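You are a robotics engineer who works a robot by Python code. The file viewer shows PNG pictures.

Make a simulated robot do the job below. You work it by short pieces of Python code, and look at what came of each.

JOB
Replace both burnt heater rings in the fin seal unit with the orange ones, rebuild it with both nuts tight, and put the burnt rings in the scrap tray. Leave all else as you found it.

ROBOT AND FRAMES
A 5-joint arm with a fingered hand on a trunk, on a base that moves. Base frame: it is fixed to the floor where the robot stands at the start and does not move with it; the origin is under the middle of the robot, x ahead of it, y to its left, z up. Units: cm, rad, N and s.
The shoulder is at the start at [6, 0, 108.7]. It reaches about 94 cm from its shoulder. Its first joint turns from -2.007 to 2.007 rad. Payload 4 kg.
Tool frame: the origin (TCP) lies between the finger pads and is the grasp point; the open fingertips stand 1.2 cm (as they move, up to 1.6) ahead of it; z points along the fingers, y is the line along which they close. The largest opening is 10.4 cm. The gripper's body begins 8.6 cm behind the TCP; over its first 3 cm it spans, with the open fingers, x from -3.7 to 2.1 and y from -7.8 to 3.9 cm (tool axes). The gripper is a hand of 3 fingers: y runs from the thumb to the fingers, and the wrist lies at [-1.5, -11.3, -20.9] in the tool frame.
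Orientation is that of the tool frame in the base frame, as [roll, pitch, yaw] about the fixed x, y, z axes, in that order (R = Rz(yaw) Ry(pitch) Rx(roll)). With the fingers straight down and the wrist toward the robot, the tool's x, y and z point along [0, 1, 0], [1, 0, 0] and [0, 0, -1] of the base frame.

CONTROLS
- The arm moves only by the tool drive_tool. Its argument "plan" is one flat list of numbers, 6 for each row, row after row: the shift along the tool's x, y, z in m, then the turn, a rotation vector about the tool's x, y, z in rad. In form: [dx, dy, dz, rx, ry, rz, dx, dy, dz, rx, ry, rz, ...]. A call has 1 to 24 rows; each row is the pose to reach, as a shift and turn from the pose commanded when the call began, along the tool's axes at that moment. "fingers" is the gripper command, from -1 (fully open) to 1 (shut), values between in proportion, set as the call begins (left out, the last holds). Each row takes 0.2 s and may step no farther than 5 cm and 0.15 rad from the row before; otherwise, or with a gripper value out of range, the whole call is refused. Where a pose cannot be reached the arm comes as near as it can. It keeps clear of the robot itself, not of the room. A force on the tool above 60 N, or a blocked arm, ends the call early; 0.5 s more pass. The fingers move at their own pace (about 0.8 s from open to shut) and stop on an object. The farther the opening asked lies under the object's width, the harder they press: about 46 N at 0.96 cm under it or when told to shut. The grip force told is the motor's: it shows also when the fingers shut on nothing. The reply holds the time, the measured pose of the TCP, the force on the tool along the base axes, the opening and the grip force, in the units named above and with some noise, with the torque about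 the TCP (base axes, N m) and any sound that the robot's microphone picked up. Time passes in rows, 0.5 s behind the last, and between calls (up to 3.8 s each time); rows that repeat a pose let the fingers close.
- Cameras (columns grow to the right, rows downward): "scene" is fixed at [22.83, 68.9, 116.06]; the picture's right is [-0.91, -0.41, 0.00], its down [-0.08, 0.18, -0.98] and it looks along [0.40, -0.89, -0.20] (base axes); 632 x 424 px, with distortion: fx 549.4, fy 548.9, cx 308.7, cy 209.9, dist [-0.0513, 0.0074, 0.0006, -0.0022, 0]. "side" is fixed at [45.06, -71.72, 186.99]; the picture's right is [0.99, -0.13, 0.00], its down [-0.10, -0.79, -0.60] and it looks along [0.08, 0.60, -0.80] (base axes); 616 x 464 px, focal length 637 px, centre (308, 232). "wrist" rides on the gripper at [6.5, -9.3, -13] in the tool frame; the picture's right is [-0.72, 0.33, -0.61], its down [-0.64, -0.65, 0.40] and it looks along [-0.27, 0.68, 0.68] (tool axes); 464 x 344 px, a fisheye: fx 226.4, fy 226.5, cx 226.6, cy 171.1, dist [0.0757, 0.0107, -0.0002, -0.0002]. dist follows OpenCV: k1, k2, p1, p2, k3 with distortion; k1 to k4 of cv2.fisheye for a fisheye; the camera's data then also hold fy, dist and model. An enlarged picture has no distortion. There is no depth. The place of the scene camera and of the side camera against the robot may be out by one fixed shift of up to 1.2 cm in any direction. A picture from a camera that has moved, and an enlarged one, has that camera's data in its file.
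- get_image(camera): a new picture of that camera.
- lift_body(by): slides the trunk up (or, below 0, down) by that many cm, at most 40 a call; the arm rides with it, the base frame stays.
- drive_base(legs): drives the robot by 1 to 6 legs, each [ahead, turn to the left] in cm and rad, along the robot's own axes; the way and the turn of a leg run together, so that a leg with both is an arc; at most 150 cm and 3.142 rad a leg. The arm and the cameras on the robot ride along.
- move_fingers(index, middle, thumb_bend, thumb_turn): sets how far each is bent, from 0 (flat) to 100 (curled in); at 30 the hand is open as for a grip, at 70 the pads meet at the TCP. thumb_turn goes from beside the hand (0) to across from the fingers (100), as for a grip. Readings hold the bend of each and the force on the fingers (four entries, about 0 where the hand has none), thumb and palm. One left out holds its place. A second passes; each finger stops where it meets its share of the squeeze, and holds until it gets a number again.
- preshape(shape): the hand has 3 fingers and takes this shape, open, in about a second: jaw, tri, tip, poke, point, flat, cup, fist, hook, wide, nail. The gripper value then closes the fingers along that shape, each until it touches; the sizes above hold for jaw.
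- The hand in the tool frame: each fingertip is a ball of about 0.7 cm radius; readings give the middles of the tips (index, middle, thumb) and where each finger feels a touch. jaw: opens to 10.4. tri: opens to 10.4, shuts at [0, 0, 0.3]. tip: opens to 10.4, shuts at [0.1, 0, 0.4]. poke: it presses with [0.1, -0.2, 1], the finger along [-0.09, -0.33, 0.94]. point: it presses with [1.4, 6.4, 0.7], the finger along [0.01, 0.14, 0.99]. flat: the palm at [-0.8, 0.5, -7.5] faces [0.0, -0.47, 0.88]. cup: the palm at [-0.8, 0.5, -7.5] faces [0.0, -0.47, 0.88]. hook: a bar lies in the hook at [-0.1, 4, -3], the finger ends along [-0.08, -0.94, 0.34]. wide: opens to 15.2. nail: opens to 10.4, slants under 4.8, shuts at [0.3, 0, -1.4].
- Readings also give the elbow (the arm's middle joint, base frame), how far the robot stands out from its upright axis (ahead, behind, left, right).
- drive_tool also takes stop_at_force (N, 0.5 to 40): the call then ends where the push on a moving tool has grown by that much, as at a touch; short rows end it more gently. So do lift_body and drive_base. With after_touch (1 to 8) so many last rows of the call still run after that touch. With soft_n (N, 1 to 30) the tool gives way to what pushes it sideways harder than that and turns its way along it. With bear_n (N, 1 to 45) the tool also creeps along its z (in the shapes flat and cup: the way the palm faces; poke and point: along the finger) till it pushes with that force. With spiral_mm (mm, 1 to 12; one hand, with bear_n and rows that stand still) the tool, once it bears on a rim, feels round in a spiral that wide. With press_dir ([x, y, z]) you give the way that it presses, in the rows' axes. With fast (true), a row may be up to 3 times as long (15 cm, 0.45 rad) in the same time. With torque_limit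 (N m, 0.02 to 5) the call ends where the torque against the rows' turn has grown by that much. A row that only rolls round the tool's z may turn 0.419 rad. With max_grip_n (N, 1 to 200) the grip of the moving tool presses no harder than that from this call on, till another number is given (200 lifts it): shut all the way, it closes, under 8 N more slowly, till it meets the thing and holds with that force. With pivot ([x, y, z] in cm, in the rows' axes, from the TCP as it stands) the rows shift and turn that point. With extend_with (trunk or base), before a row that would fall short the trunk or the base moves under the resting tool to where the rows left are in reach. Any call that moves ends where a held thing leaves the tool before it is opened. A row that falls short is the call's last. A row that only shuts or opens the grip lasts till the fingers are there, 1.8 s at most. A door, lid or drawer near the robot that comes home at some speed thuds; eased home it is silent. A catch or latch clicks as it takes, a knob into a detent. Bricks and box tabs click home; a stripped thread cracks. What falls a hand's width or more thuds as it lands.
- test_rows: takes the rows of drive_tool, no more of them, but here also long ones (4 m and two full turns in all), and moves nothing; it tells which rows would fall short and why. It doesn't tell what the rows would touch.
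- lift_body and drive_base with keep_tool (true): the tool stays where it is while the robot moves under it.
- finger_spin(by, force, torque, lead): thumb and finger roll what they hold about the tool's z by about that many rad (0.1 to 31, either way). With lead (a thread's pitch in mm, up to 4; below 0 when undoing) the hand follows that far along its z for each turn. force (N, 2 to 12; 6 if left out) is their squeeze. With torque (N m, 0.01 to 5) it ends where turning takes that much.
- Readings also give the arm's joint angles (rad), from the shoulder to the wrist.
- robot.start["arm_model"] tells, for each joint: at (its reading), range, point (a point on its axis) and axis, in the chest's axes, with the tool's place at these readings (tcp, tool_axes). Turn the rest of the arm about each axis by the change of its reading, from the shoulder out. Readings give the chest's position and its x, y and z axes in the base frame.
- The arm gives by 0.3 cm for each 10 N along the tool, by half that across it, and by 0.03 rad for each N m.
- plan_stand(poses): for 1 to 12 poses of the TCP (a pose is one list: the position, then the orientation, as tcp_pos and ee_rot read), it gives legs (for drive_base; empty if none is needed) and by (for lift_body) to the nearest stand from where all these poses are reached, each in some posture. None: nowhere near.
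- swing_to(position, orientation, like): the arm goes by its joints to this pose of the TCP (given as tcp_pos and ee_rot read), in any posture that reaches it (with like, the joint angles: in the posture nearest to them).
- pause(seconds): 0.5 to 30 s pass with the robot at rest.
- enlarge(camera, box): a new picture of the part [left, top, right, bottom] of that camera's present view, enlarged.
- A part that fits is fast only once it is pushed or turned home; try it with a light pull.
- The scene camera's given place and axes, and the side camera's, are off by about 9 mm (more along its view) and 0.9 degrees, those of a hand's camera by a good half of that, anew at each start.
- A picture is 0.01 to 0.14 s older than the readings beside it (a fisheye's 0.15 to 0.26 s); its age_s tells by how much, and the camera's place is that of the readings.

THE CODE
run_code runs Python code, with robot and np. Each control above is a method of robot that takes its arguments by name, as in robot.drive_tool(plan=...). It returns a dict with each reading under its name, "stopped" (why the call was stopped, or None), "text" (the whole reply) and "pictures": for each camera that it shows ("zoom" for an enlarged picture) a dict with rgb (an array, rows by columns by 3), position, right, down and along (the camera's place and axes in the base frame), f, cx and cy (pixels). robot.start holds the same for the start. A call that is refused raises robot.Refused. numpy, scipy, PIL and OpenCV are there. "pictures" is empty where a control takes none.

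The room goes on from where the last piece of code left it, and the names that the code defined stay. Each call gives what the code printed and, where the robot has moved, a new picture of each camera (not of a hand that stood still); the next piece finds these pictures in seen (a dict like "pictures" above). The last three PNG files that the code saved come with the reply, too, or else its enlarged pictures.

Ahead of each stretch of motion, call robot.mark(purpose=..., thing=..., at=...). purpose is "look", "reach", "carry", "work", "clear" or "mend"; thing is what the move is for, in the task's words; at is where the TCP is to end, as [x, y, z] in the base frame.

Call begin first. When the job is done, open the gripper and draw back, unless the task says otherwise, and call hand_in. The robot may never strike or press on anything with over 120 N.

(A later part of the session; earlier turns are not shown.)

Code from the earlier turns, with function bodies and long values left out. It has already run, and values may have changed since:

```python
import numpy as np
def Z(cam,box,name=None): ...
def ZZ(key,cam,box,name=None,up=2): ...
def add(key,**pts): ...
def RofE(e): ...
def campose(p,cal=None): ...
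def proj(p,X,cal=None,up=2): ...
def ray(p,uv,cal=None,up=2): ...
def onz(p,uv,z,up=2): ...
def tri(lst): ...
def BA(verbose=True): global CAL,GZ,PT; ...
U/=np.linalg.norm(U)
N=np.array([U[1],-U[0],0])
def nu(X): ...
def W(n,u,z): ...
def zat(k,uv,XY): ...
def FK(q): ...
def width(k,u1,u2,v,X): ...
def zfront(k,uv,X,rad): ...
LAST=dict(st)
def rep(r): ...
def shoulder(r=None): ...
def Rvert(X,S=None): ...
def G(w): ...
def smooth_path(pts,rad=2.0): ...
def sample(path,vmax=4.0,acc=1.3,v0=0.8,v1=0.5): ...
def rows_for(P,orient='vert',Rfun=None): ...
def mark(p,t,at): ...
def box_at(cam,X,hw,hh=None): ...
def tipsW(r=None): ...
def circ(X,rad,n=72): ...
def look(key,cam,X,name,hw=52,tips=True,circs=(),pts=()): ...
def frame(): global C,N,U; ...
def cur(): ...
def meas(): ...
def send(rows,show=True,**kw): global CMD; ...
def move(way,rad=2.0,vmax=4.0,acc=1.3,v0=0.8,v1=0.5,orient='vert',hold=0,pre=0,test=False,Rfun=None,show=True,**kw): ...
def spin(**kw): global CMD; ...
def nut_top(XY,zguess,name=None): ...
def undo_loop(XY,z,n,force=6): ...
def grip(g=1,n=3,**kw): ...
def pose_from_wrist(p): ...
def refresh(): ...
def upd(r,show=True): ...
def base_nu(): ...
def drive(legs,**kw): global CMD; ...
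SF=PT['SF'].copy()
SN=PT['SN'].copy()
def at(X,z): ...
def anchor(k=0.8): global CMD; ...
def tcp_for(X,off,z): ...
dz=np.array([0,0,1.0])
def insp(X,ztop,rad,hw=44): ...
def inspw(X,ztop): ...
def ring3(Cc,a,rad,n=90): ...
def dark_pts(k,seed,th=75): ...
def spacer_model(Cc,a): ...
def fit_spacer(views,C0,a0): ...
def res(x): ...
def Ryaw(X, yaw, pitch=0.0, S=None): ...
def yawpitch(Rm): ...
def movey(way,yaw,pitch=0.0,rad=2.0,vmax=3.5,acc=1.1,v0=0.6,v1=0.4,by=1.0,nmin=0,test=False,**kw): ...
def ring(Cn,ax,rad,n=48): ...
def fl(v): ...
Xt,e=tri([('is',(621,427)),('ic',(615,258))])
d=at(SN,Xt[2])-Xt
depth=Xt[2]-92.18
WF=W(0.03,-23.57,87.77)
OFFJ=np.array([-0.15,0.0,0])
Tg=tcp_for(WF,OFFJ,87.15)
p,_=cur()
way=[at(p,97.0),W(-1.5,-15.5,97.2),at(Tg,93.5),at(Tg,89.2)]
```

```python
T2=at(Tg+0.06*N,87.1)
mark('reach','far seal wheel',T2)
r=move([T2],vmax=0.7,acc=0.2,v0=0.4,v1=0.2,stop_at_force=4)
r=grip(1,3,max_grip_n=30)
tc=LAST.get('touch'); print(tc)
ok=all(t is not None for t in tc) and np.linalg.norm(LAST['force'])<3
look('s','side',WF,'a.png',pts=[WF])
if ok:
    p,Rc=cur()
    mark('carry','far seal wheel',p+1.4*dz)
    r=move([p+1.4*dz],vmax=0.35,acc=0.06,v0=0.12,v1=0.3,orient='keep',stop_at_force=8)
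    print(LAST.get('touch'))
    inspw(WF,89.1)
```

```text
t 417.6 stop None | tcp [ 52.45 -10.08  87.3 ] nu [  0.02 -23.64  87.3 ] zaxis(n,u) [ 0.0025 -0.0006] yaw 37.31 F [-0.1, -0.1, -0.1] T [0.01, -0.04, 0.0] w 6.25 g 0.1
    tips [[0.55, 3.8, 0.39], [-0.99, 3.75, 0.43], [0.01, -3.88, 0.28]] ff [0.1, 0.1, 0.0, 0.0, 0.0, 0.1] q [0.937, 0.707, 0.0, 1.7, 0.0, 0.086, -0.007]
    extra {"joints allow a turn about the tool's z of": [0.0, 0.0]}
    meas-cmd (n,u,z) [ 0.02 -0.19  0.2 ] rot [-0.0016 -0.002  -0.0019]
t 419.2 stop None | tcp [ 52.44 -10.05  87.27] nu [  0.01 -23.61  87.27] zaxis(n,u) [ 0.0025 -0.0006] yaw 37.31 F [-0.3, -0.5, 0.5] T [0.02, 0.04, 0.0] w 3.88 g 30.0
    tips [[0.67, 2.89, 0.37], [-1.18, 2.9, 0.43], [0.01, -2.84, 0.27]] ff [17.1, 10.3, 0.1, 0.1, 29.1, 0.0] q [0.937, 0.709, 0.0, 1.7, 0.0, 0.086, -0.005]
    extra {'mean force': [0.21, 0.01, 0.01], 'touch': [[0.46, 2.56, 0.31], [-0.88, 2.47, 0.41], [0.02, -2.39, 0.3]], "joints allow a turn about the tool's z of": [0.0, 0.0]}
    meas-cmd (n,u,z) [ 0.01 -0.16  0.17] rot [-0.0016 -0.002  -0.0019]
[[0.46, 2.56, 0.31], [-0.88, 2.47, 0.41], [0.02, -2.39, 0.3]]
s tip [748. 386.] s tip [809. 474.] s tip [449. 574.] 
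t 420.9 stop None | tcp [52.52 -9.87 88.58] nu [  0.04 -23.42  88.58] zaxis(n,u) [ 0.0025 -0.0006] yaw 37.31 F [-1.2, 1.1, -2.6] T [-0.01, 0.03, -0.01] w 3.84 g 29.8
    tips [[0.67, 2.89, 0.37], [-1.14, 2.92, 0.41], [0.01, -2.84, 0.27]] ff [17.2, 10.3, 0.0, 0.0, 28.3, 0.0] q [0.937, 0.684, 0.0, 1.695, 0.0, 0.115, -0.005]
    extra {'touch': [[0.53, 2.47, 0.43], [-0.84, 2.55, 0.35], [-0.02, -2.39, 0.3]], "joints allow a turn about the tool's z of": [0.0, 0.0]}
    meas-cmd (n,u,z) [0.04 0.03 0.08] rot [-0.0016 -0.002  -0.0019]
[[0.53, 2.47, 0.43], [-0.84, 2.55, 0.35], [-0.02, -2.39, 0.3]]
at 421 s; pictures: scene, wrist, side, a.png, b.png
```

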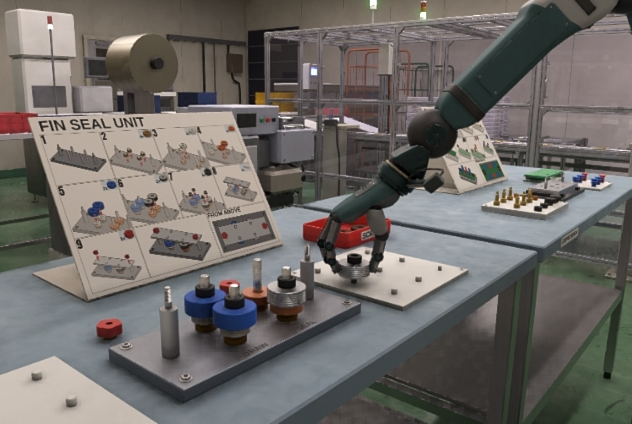

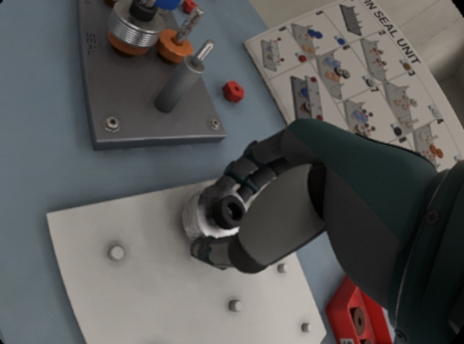

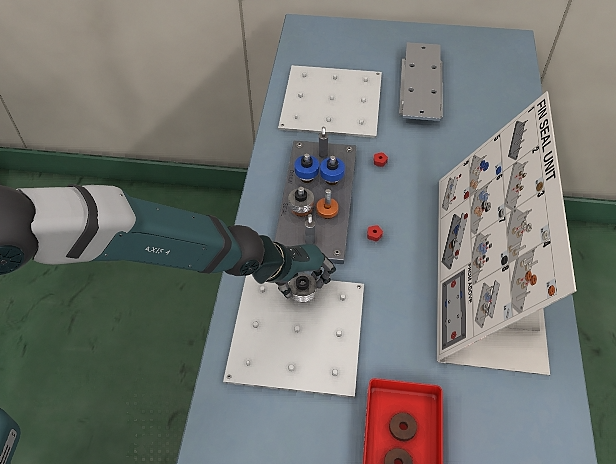

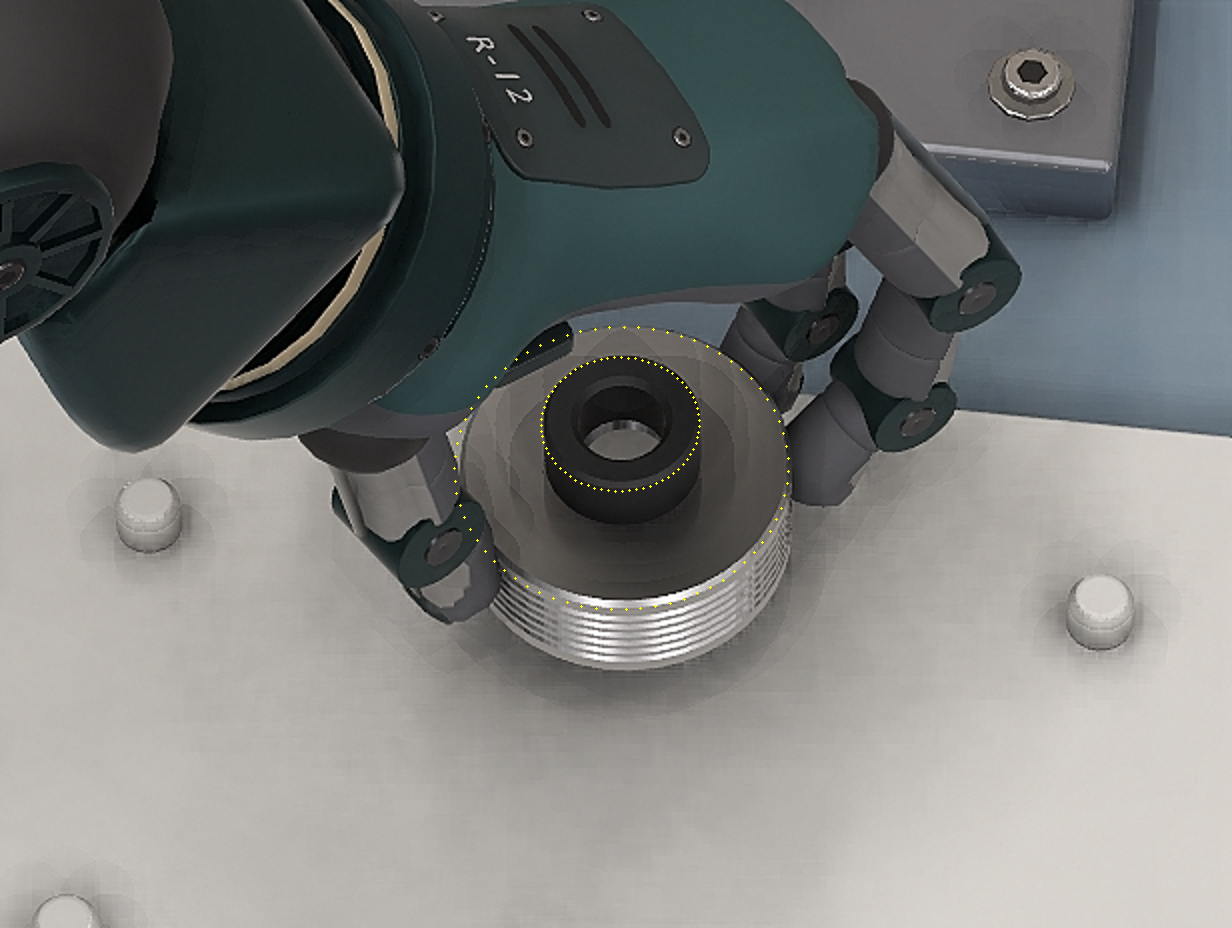

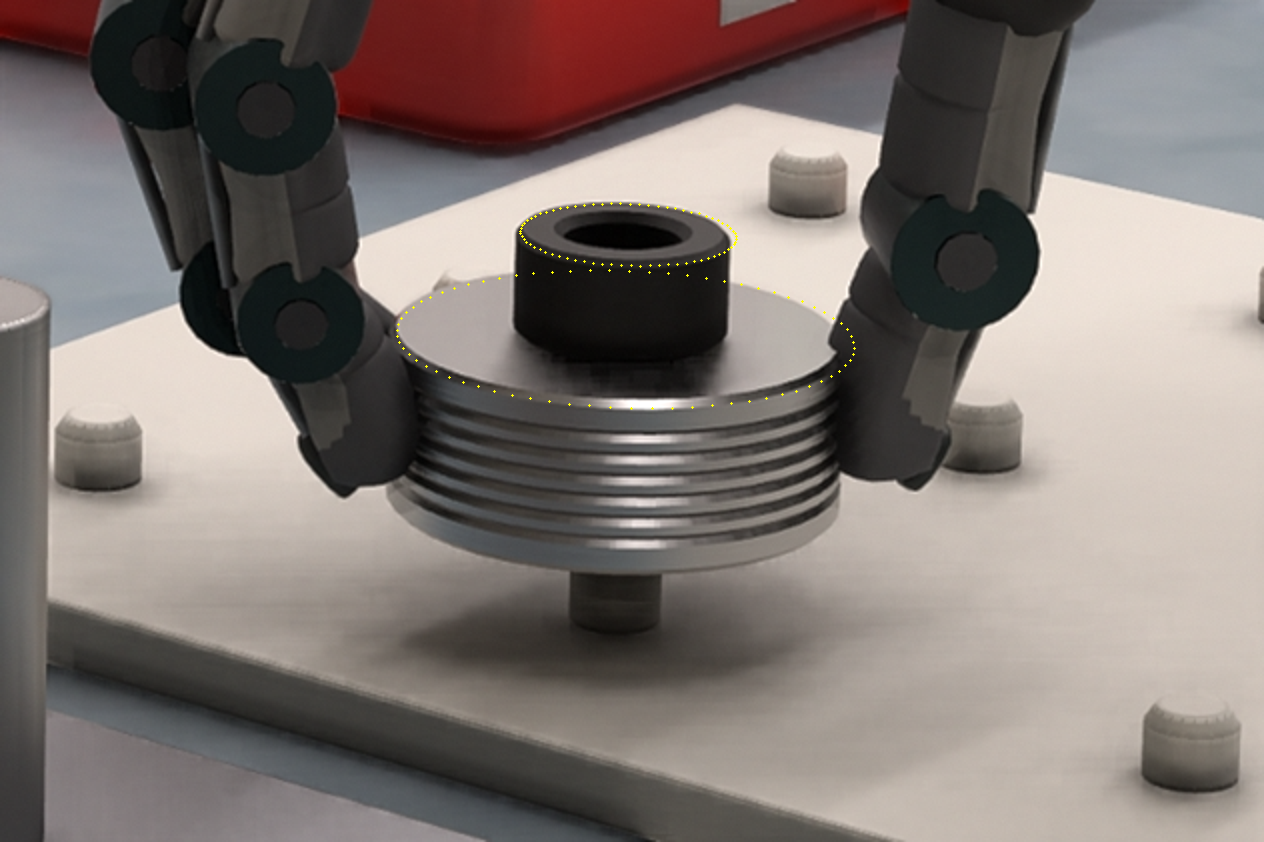

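```python
p,Rc=cur()
Xs,e=tri([('is',(622,420)),('ic',(623,231))]); print(nu(Xs),e)
OFFW=Rc.T@(Xs-1.2*dz+0.04*N-p); print(OFFW)
H=tcp_for(SF,OFFW,95.6)
mark('carry','far seal wheel',H)
way=[at(p,97.6)+1.0*U,at(H,97.6)-0.5*U,H]
r=move(way,rad=2.6,vmax=2.2,acc=0.3,v0=0.3,v1=0.25)
p,Rc=cur(); Xt=p+Rc@OFFW; print(nu(Xt))
inspw(at(SF,0),Xt[2])
```

```text
[  0.06 -23.52  90.35] [array([ 0.5, -0.3]), array([0.7, 0.2])]
[-0.11071245  0.03709189 -0.64547847]
t 425.1 stop None | tcp [60.04  7.86 95.7 ] nu [ 2.65 -4.34 95.7 ] zaxis(n,u) [0.0024 0.0026] yaw 47.17 F [0.6, -0.5, -2.9] T [0.02, 0.01, 0.01] w 3.8 g 29.6
    tips [[0.72, 2.75, 0.43], [-1.17, 2.96, 0.34], [0.01, -2.84, 0.27]] ff [17.5, 11.0, 0.0, 0.0, 27.9, 0.0] q [0.761, 1.052, 0.0, 0.778, 0.0, 0.66, 0.0]
    extra {'touch': [[0.54, 2.51, 0.39], [-0.89, 2.54, 0.47], [-0.01, -2.42, 0.29]], "joints allow a turn about the tool's z of": [0.0, 0.0]}
    meas-cmd (n,u,z) [0.12 0.07 0.1 ] rot [-0.0036 -0.      0.0022]
[ 2.64 -4.46 96.25]
at 425 s; pictures: scene, wrist, side, a.png, b.png
```

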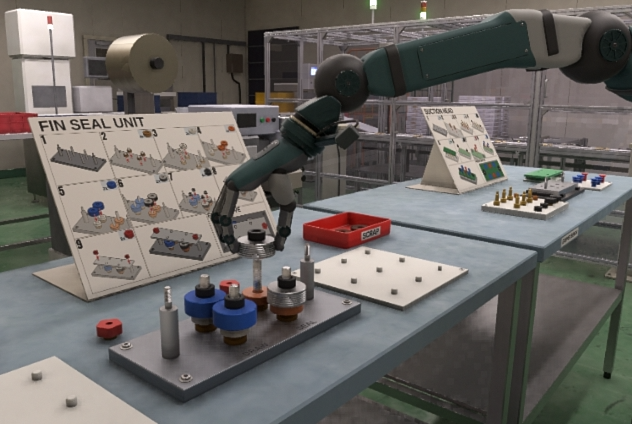

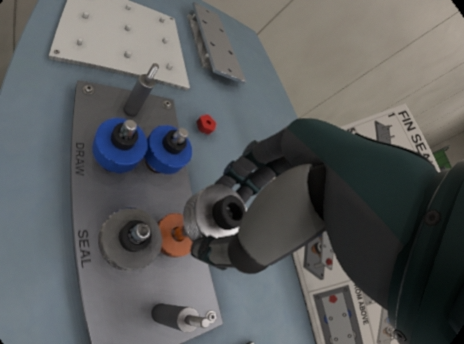

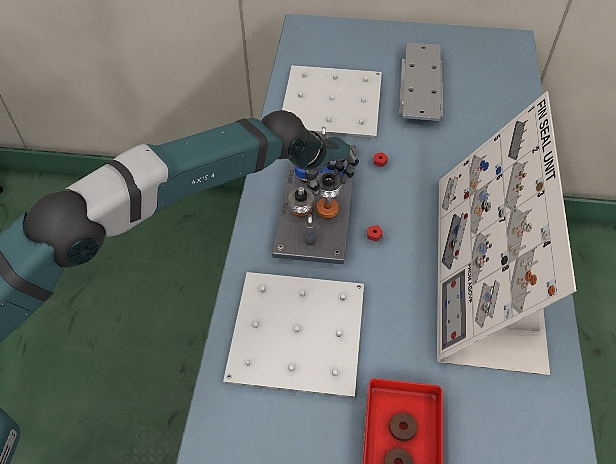

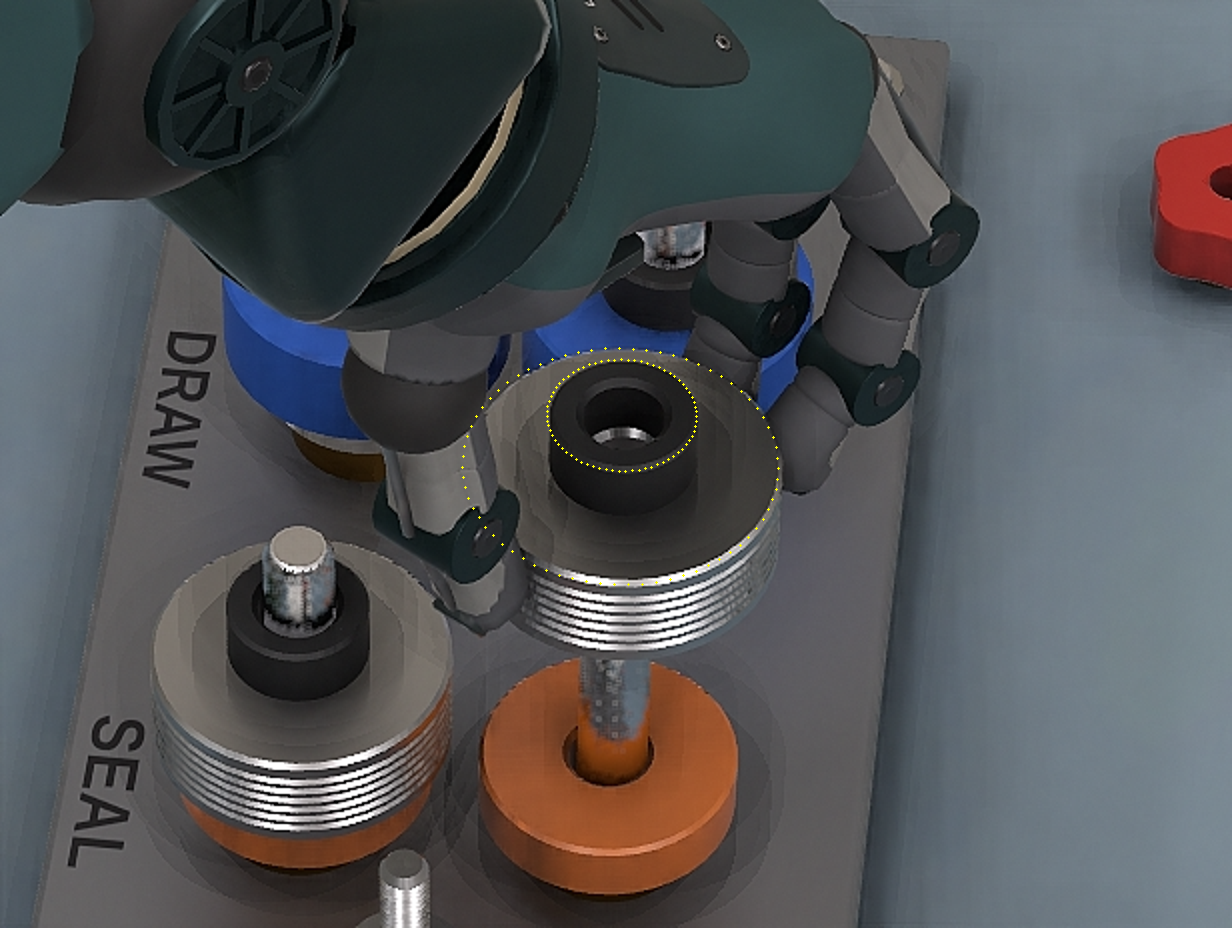

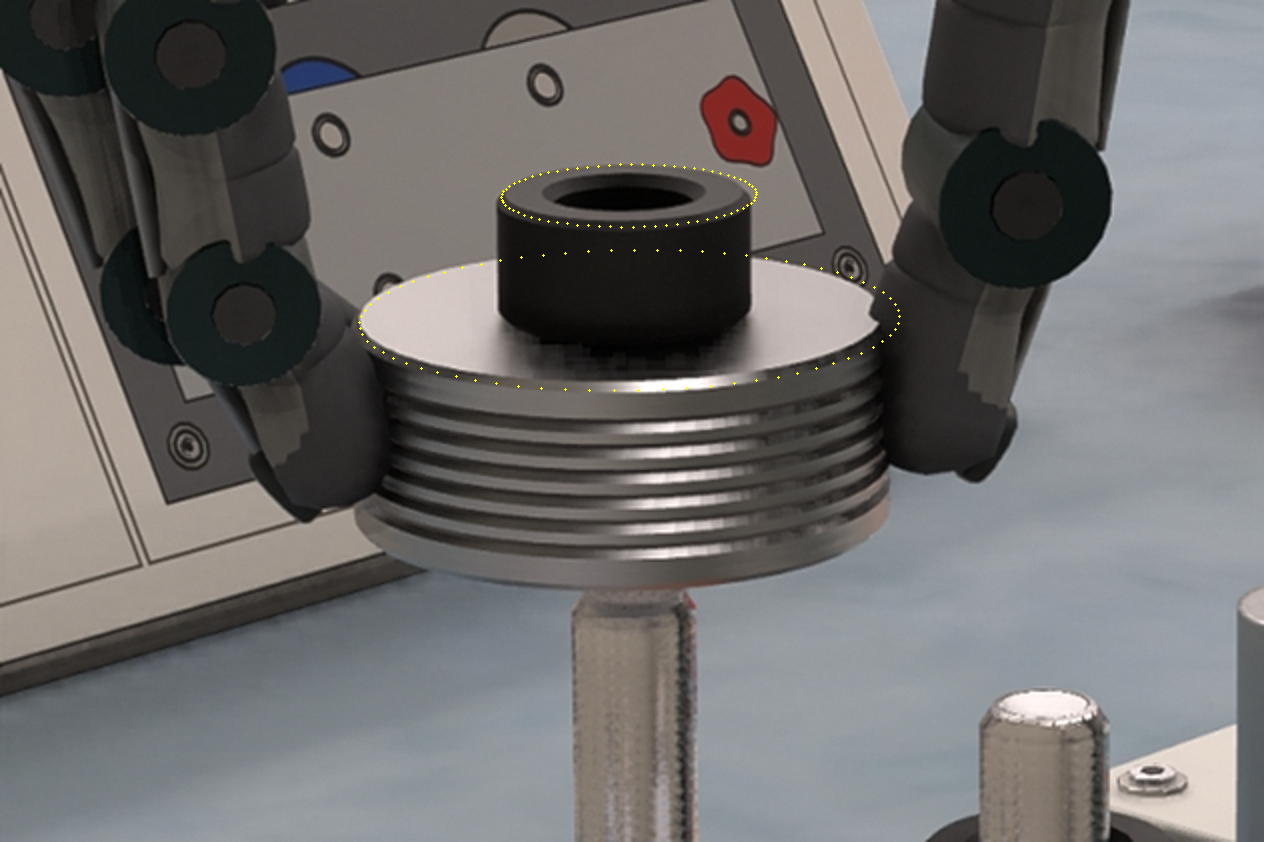

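```python
Xs,e=tri([('is',(622,415)),('ic',(624,192))]); print(nu(Xs),e)
d=at(SF,Xs[2])-Xs-0.02*N; print('d',d@N,d@U)
assert np.linalg.norm(d)<0.5
p,_=cur(); depth=Xs[2]-92.18+0.08
mark('carry','far seal wheel',p+d-depth*dz)
r=move([p+d-0.2*dz,p+d-depth*dz],rad=0.1,vmax=0.5,acc=0.08,v0=0.2,v1=0.2,orient='keep',stop_at_force=7)
print(depth)
inspw(at(SF,0),90.98)
```

```text
[ 2.66 -4.44 97.47] [array([ 1.4, -1.2]), array([2.7, 1.4])]
d -0.03994707587374621 -0.015198075942675427
t 427.9 stop None | tcp [59.81  7.73 90.57] nu [ 2.46 -4.52 90.57] zaxis(n,u) [0.001  0.0026] yaw 47.28 F [1.8, 1.7, 0.2] T [-0.02, -0.01, 0.03] w 3.74 g 29.8
    tips [[0.37, 2.77, 0.38], [-1.07, 2.77, 0.43], [0.23, -2.85, 0.27]] ff [18.6, 12.1, 0.0, 0.1, 27.9, 0.0] q [0.759, 1.103, 0.0, 0.834, 0.0, 0.557, 0.0]
    extra {'touch': [[0.3, 2.46, 0.4], [-1.04, 2.35, 0.37], [0.21, -2.4, 0.28]], "joints allow a turn about the tool's z of": [0.0, 0.0]}
    meas-cmd (n,u,z) [-0.03 -0.1   0.34] rot [-0.0026  0.001   0.0004]
5.365202621750372
at 428 s; pictures: scene, wrist, side, a.png, b.png
```

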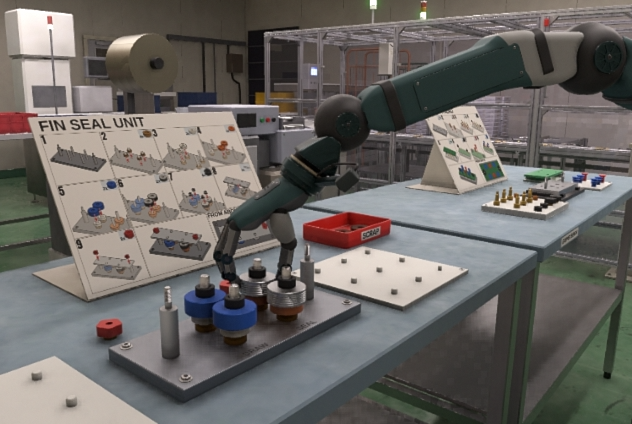

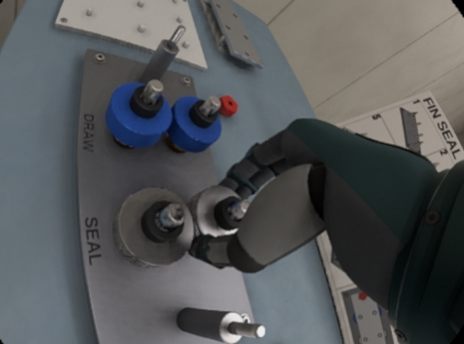

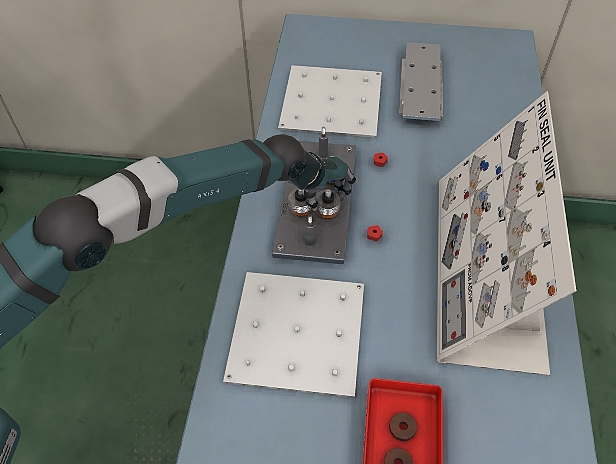

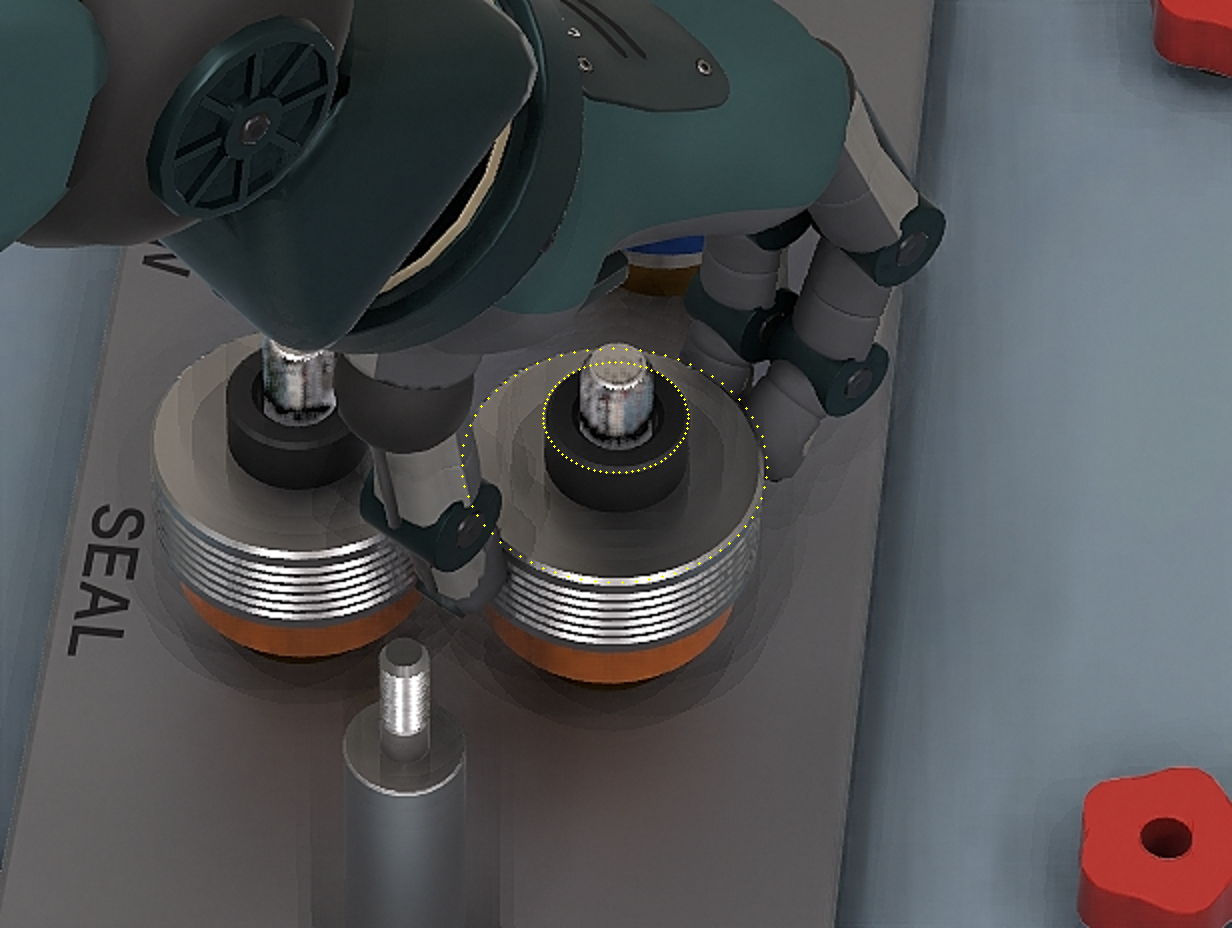

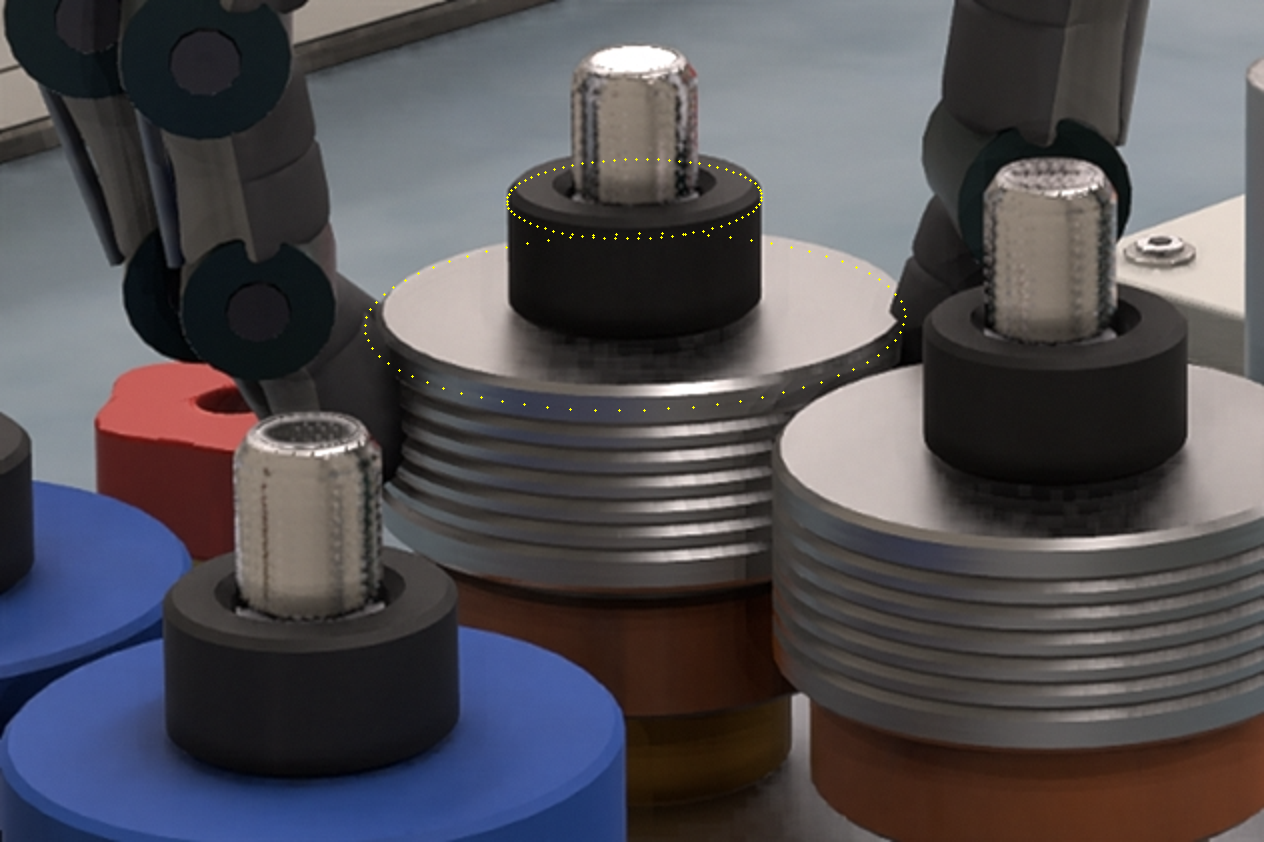

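```python
p,_=cur()
T=W(3.0,-50.0,100.0)
mark('clear','far seal wheel',T)
r=grip(G(5.5),2)
way=[at(p,99.5),T]
r=move(way,rad=3.0,vmax=4.5,acc=1.0,v0=0.5,v1=0.8)
cs=[(at(S_,z),rad) for S_ in (SN,SF) for z,rad in ((90.98,2.55),(92.18,1.2))]
M=at((SN+SF)/2,90.5)
look('is','side',M,'a.png',circs=cs,tips=False); look('ic','scene',M,'b.png',hw=56,circs=cs,tips=False)
```

```text
t 429.1 stop None | tcp [59.72  7.73 90.4 ] nu [ 2.37 -4.55 90.4 ] zaxis(n,u) [-0.0003  0.0011] yaw 47.28 F [-1.2, 0.4, 0.5] T [-0.01, -0.02, -0.03] w 5.66 g 0.0
    tips [[0.68, 3.49, 0.41], [-1.15, 3.54, 0.42], [-0.1, -3.64, 0.26]] ff [0.1, 0.0, 0.0, 0.1, 0.0, 0.0] q [0.759, 1.107, 0.0, 0.831, 0.0, 0.557, 0.0]
    extra {'mean force': [0.59, 0.41, 0.28], "joints allow a turn about the tool's z of": [0.0, 0.0]}
    meas-cmd (n,u,z) [-0.12 -0.12  0.17] rot [-0.0006  0.001   0.0004]
t 432.8 stop None | tcp [ 48.33 -36.23  99.92] nu [  2.9  -49.95  99.92] zaxis(n,u) [ 0.0042 -0.0022] yaw 12.33 F [-0.3, 0.0, 0.3] T [-0.03, -0.01, -0.01] w 5.62 g 0.1
    tips [[0.68, 3.49, 0.41], [-1.15, 3.54, 0.42], [-0.1, -3.64, 0.26]] ff [0.1, 0.0, 0.1, 0.1, 0.0, 0.1] q [1.374, 0.264, 0.0, 1.995, 0.0, 0.234, -0.003]
    extra {"joints allow a turn about the tool's z of": [0.0, 0.0]}
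    meas-cmd (n,u,z) [-0.1   0.05 -0.08] rot [-0.0036 -0.003  -0.0042]
at 433 s; pictures: scene, wrist, side, a.png, b.png
```

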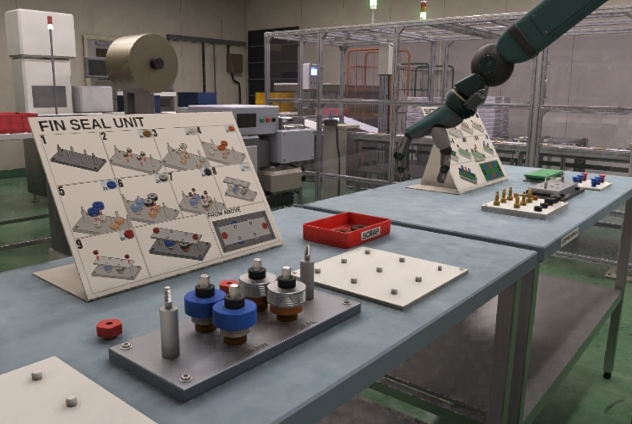

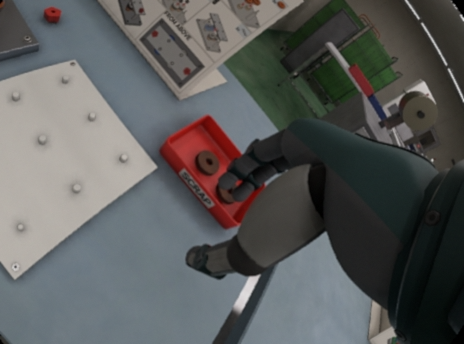

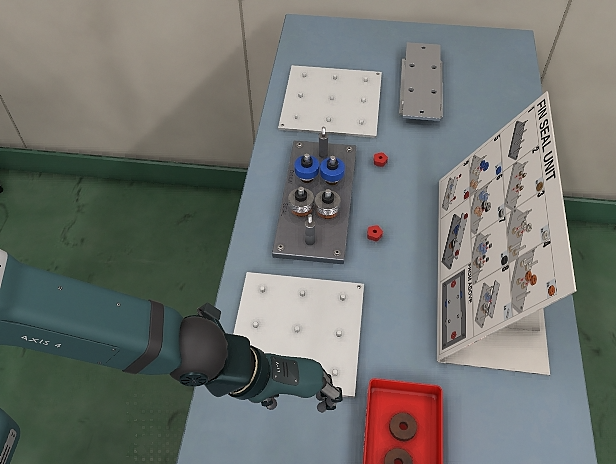

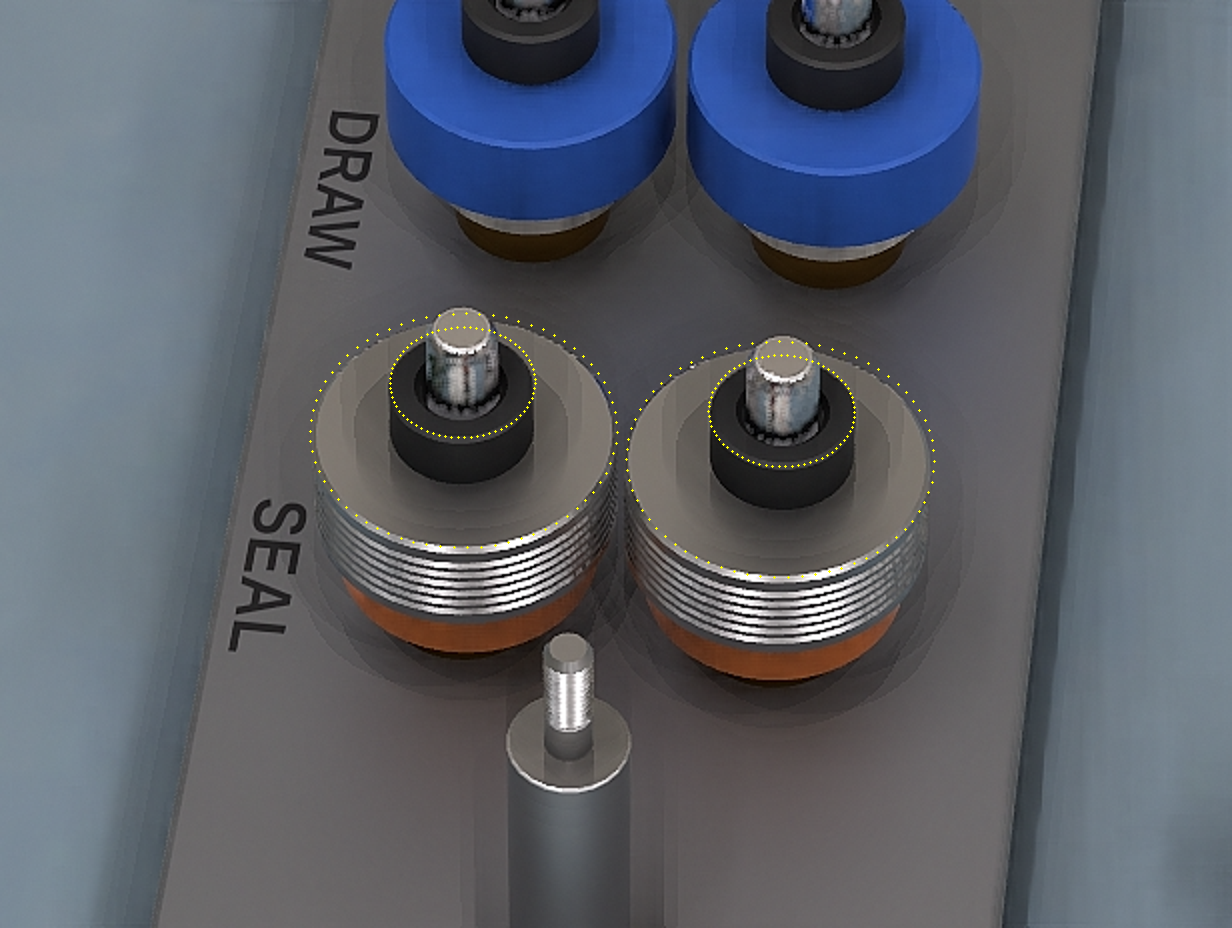

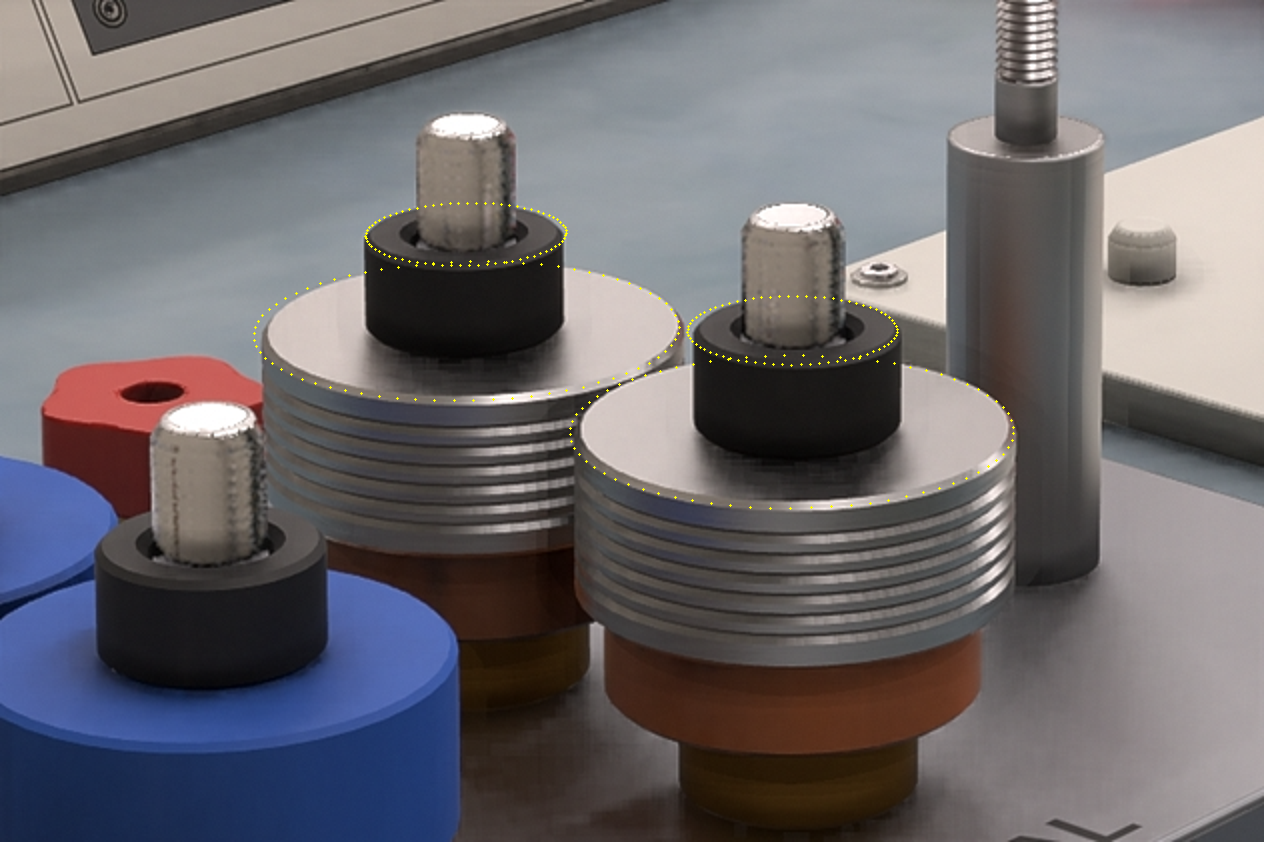

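```python
p1=ZZ('sh','scene',[25,100,165,200],'a.png')
p2=ZZ('sh2','scene',[60,175,290,305],'b.png')
PC=W(20.95,38.42,87.8)
hs=[W(20.99,50.24,87.8),W(20.91,26.60,87.8)]
look('pl','side',PC,'c.png',hw=60,tips=False,pts=hs+[PC])
print(base_nu(),nu(shoulder()))
```

```text
(array([-49.17, -68.73]), np.float64(90.78), array([-49.25, -62.73])) [-49.25 -62.73 108.73]
at 433 s; pictures: a.png, b.png, c.png
```

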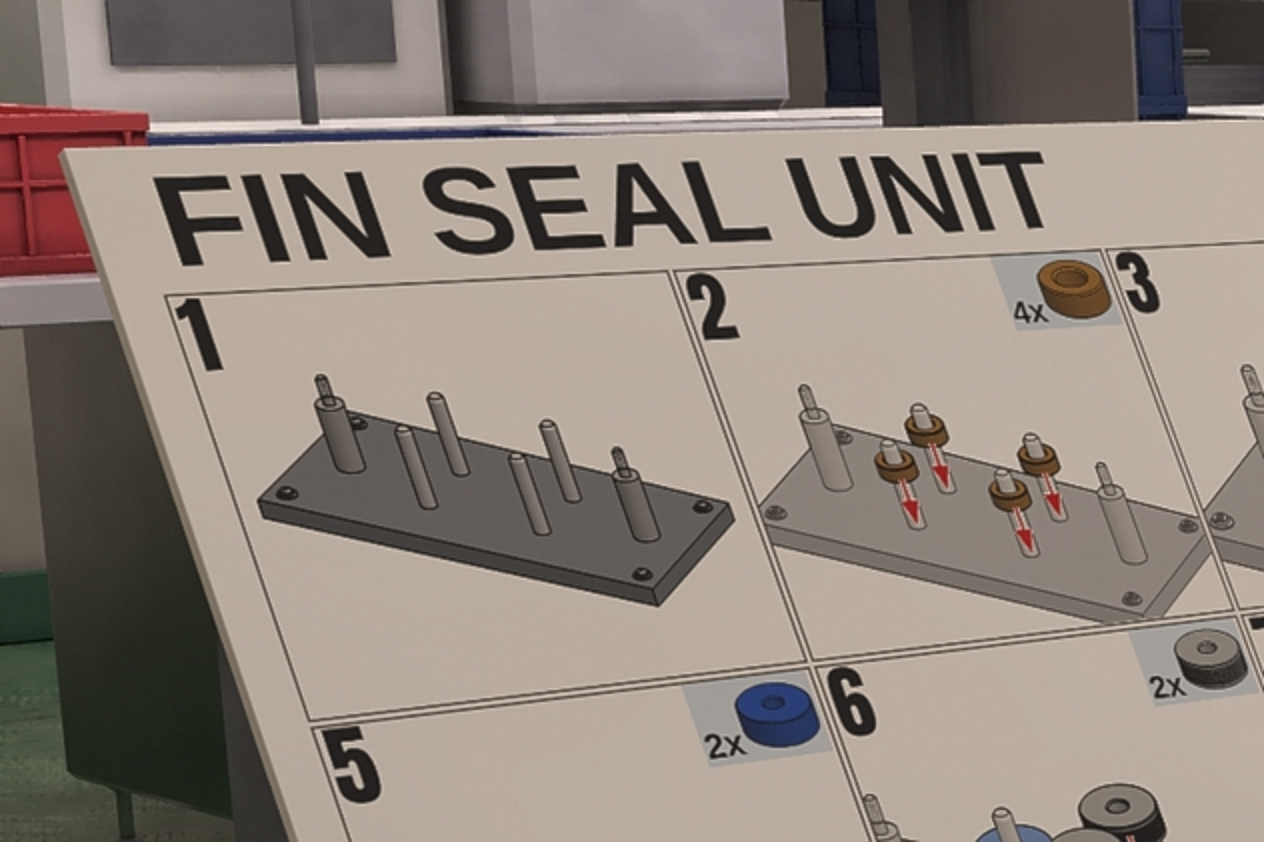

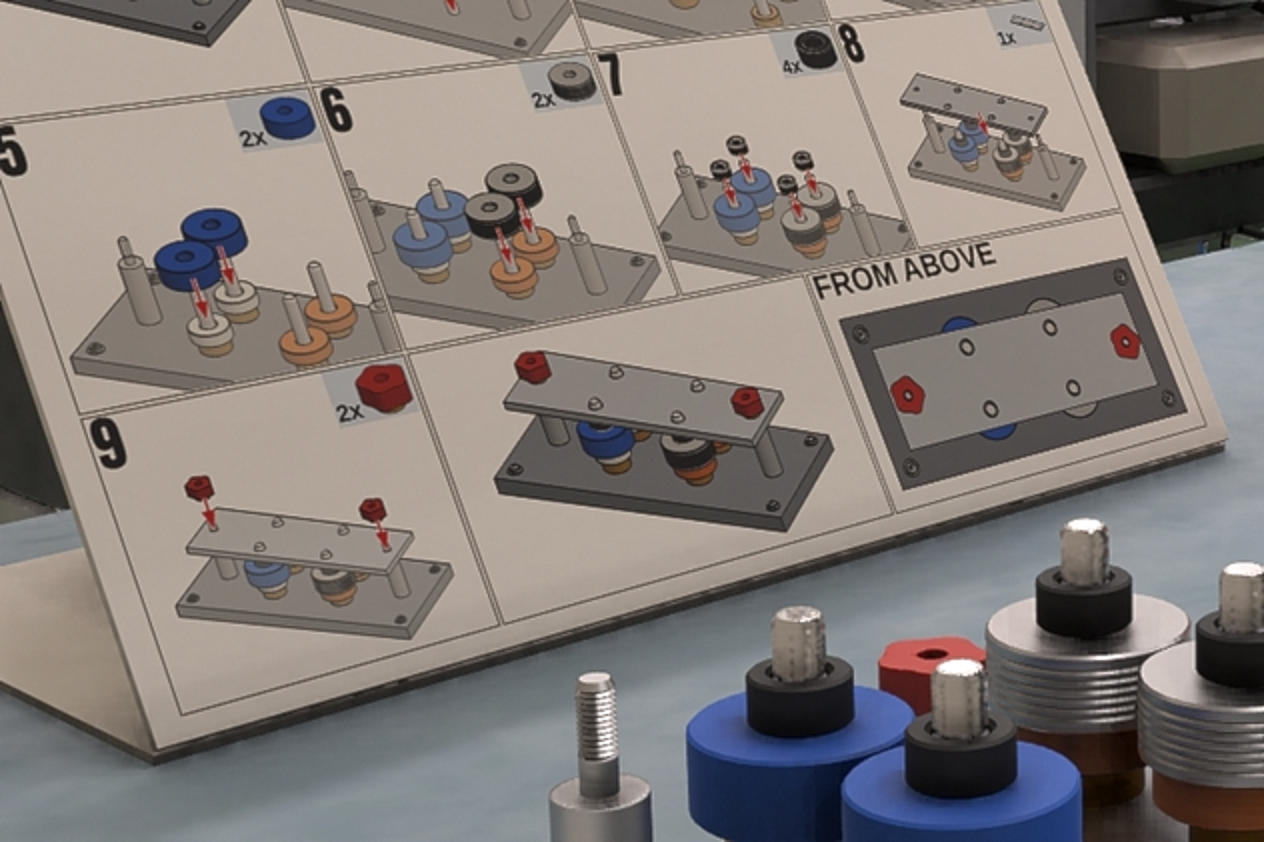

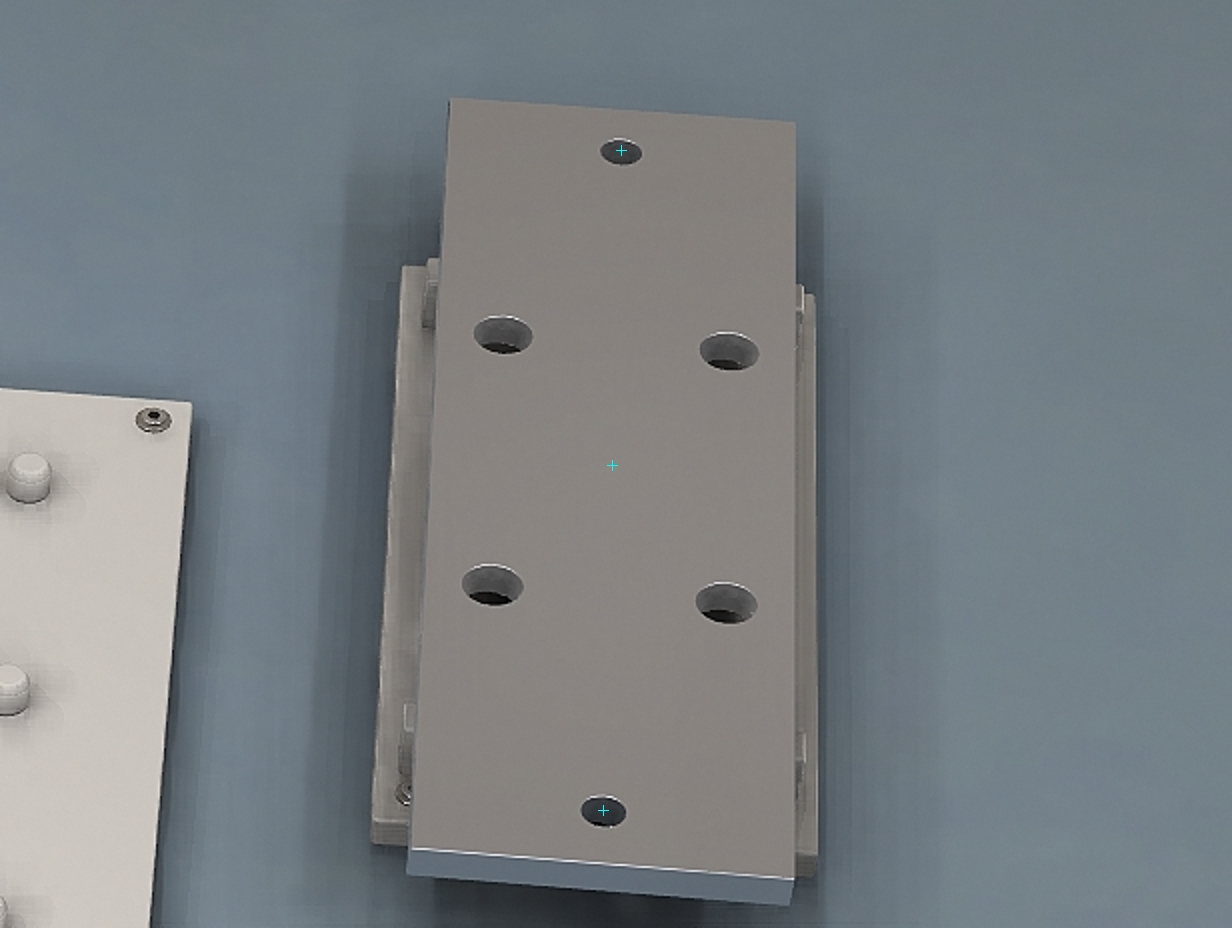

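```python
mark('reach','top plate',at(PC,87.8))
r=drive([[98.4,0.0]])
print(nu(shoulder()), yawpitch(Rvert(PC+0.1*U)))
```

```text
t 437.7 stop None | tcp [ 73.11  59.51 100.03] nu [  1.73  48.93 100.03] zaxis(n,u) [ 0.0053 -0.0029] yaw 12.28 F [0.0, -1.0, 0.3] T [0.0, 0.0, -0.02] w 5.62 g 0.0
    tips [[0.68, 3.49, 0.41], [-1.15, 3.54, 0.42], [-0.1, -3.64, 0.26]] ff [0.0, 0.1, 0.0, 0.1, 0.0, 0.0] q [1.374, 0.264, 0.0, 1.995, 0.0, 0.234, -0.003]
    meas-cmd [-0.02 -0.01  0.03]
(array([-50.44,  30.25]), np.float64(90.73), array([-50.51,  36.25]))
[-50.51  36.25 108.81] (np.float64(0.6134935387851241), np.float64(0.0))
at 438 s; pictures: scene, wrist, side
```

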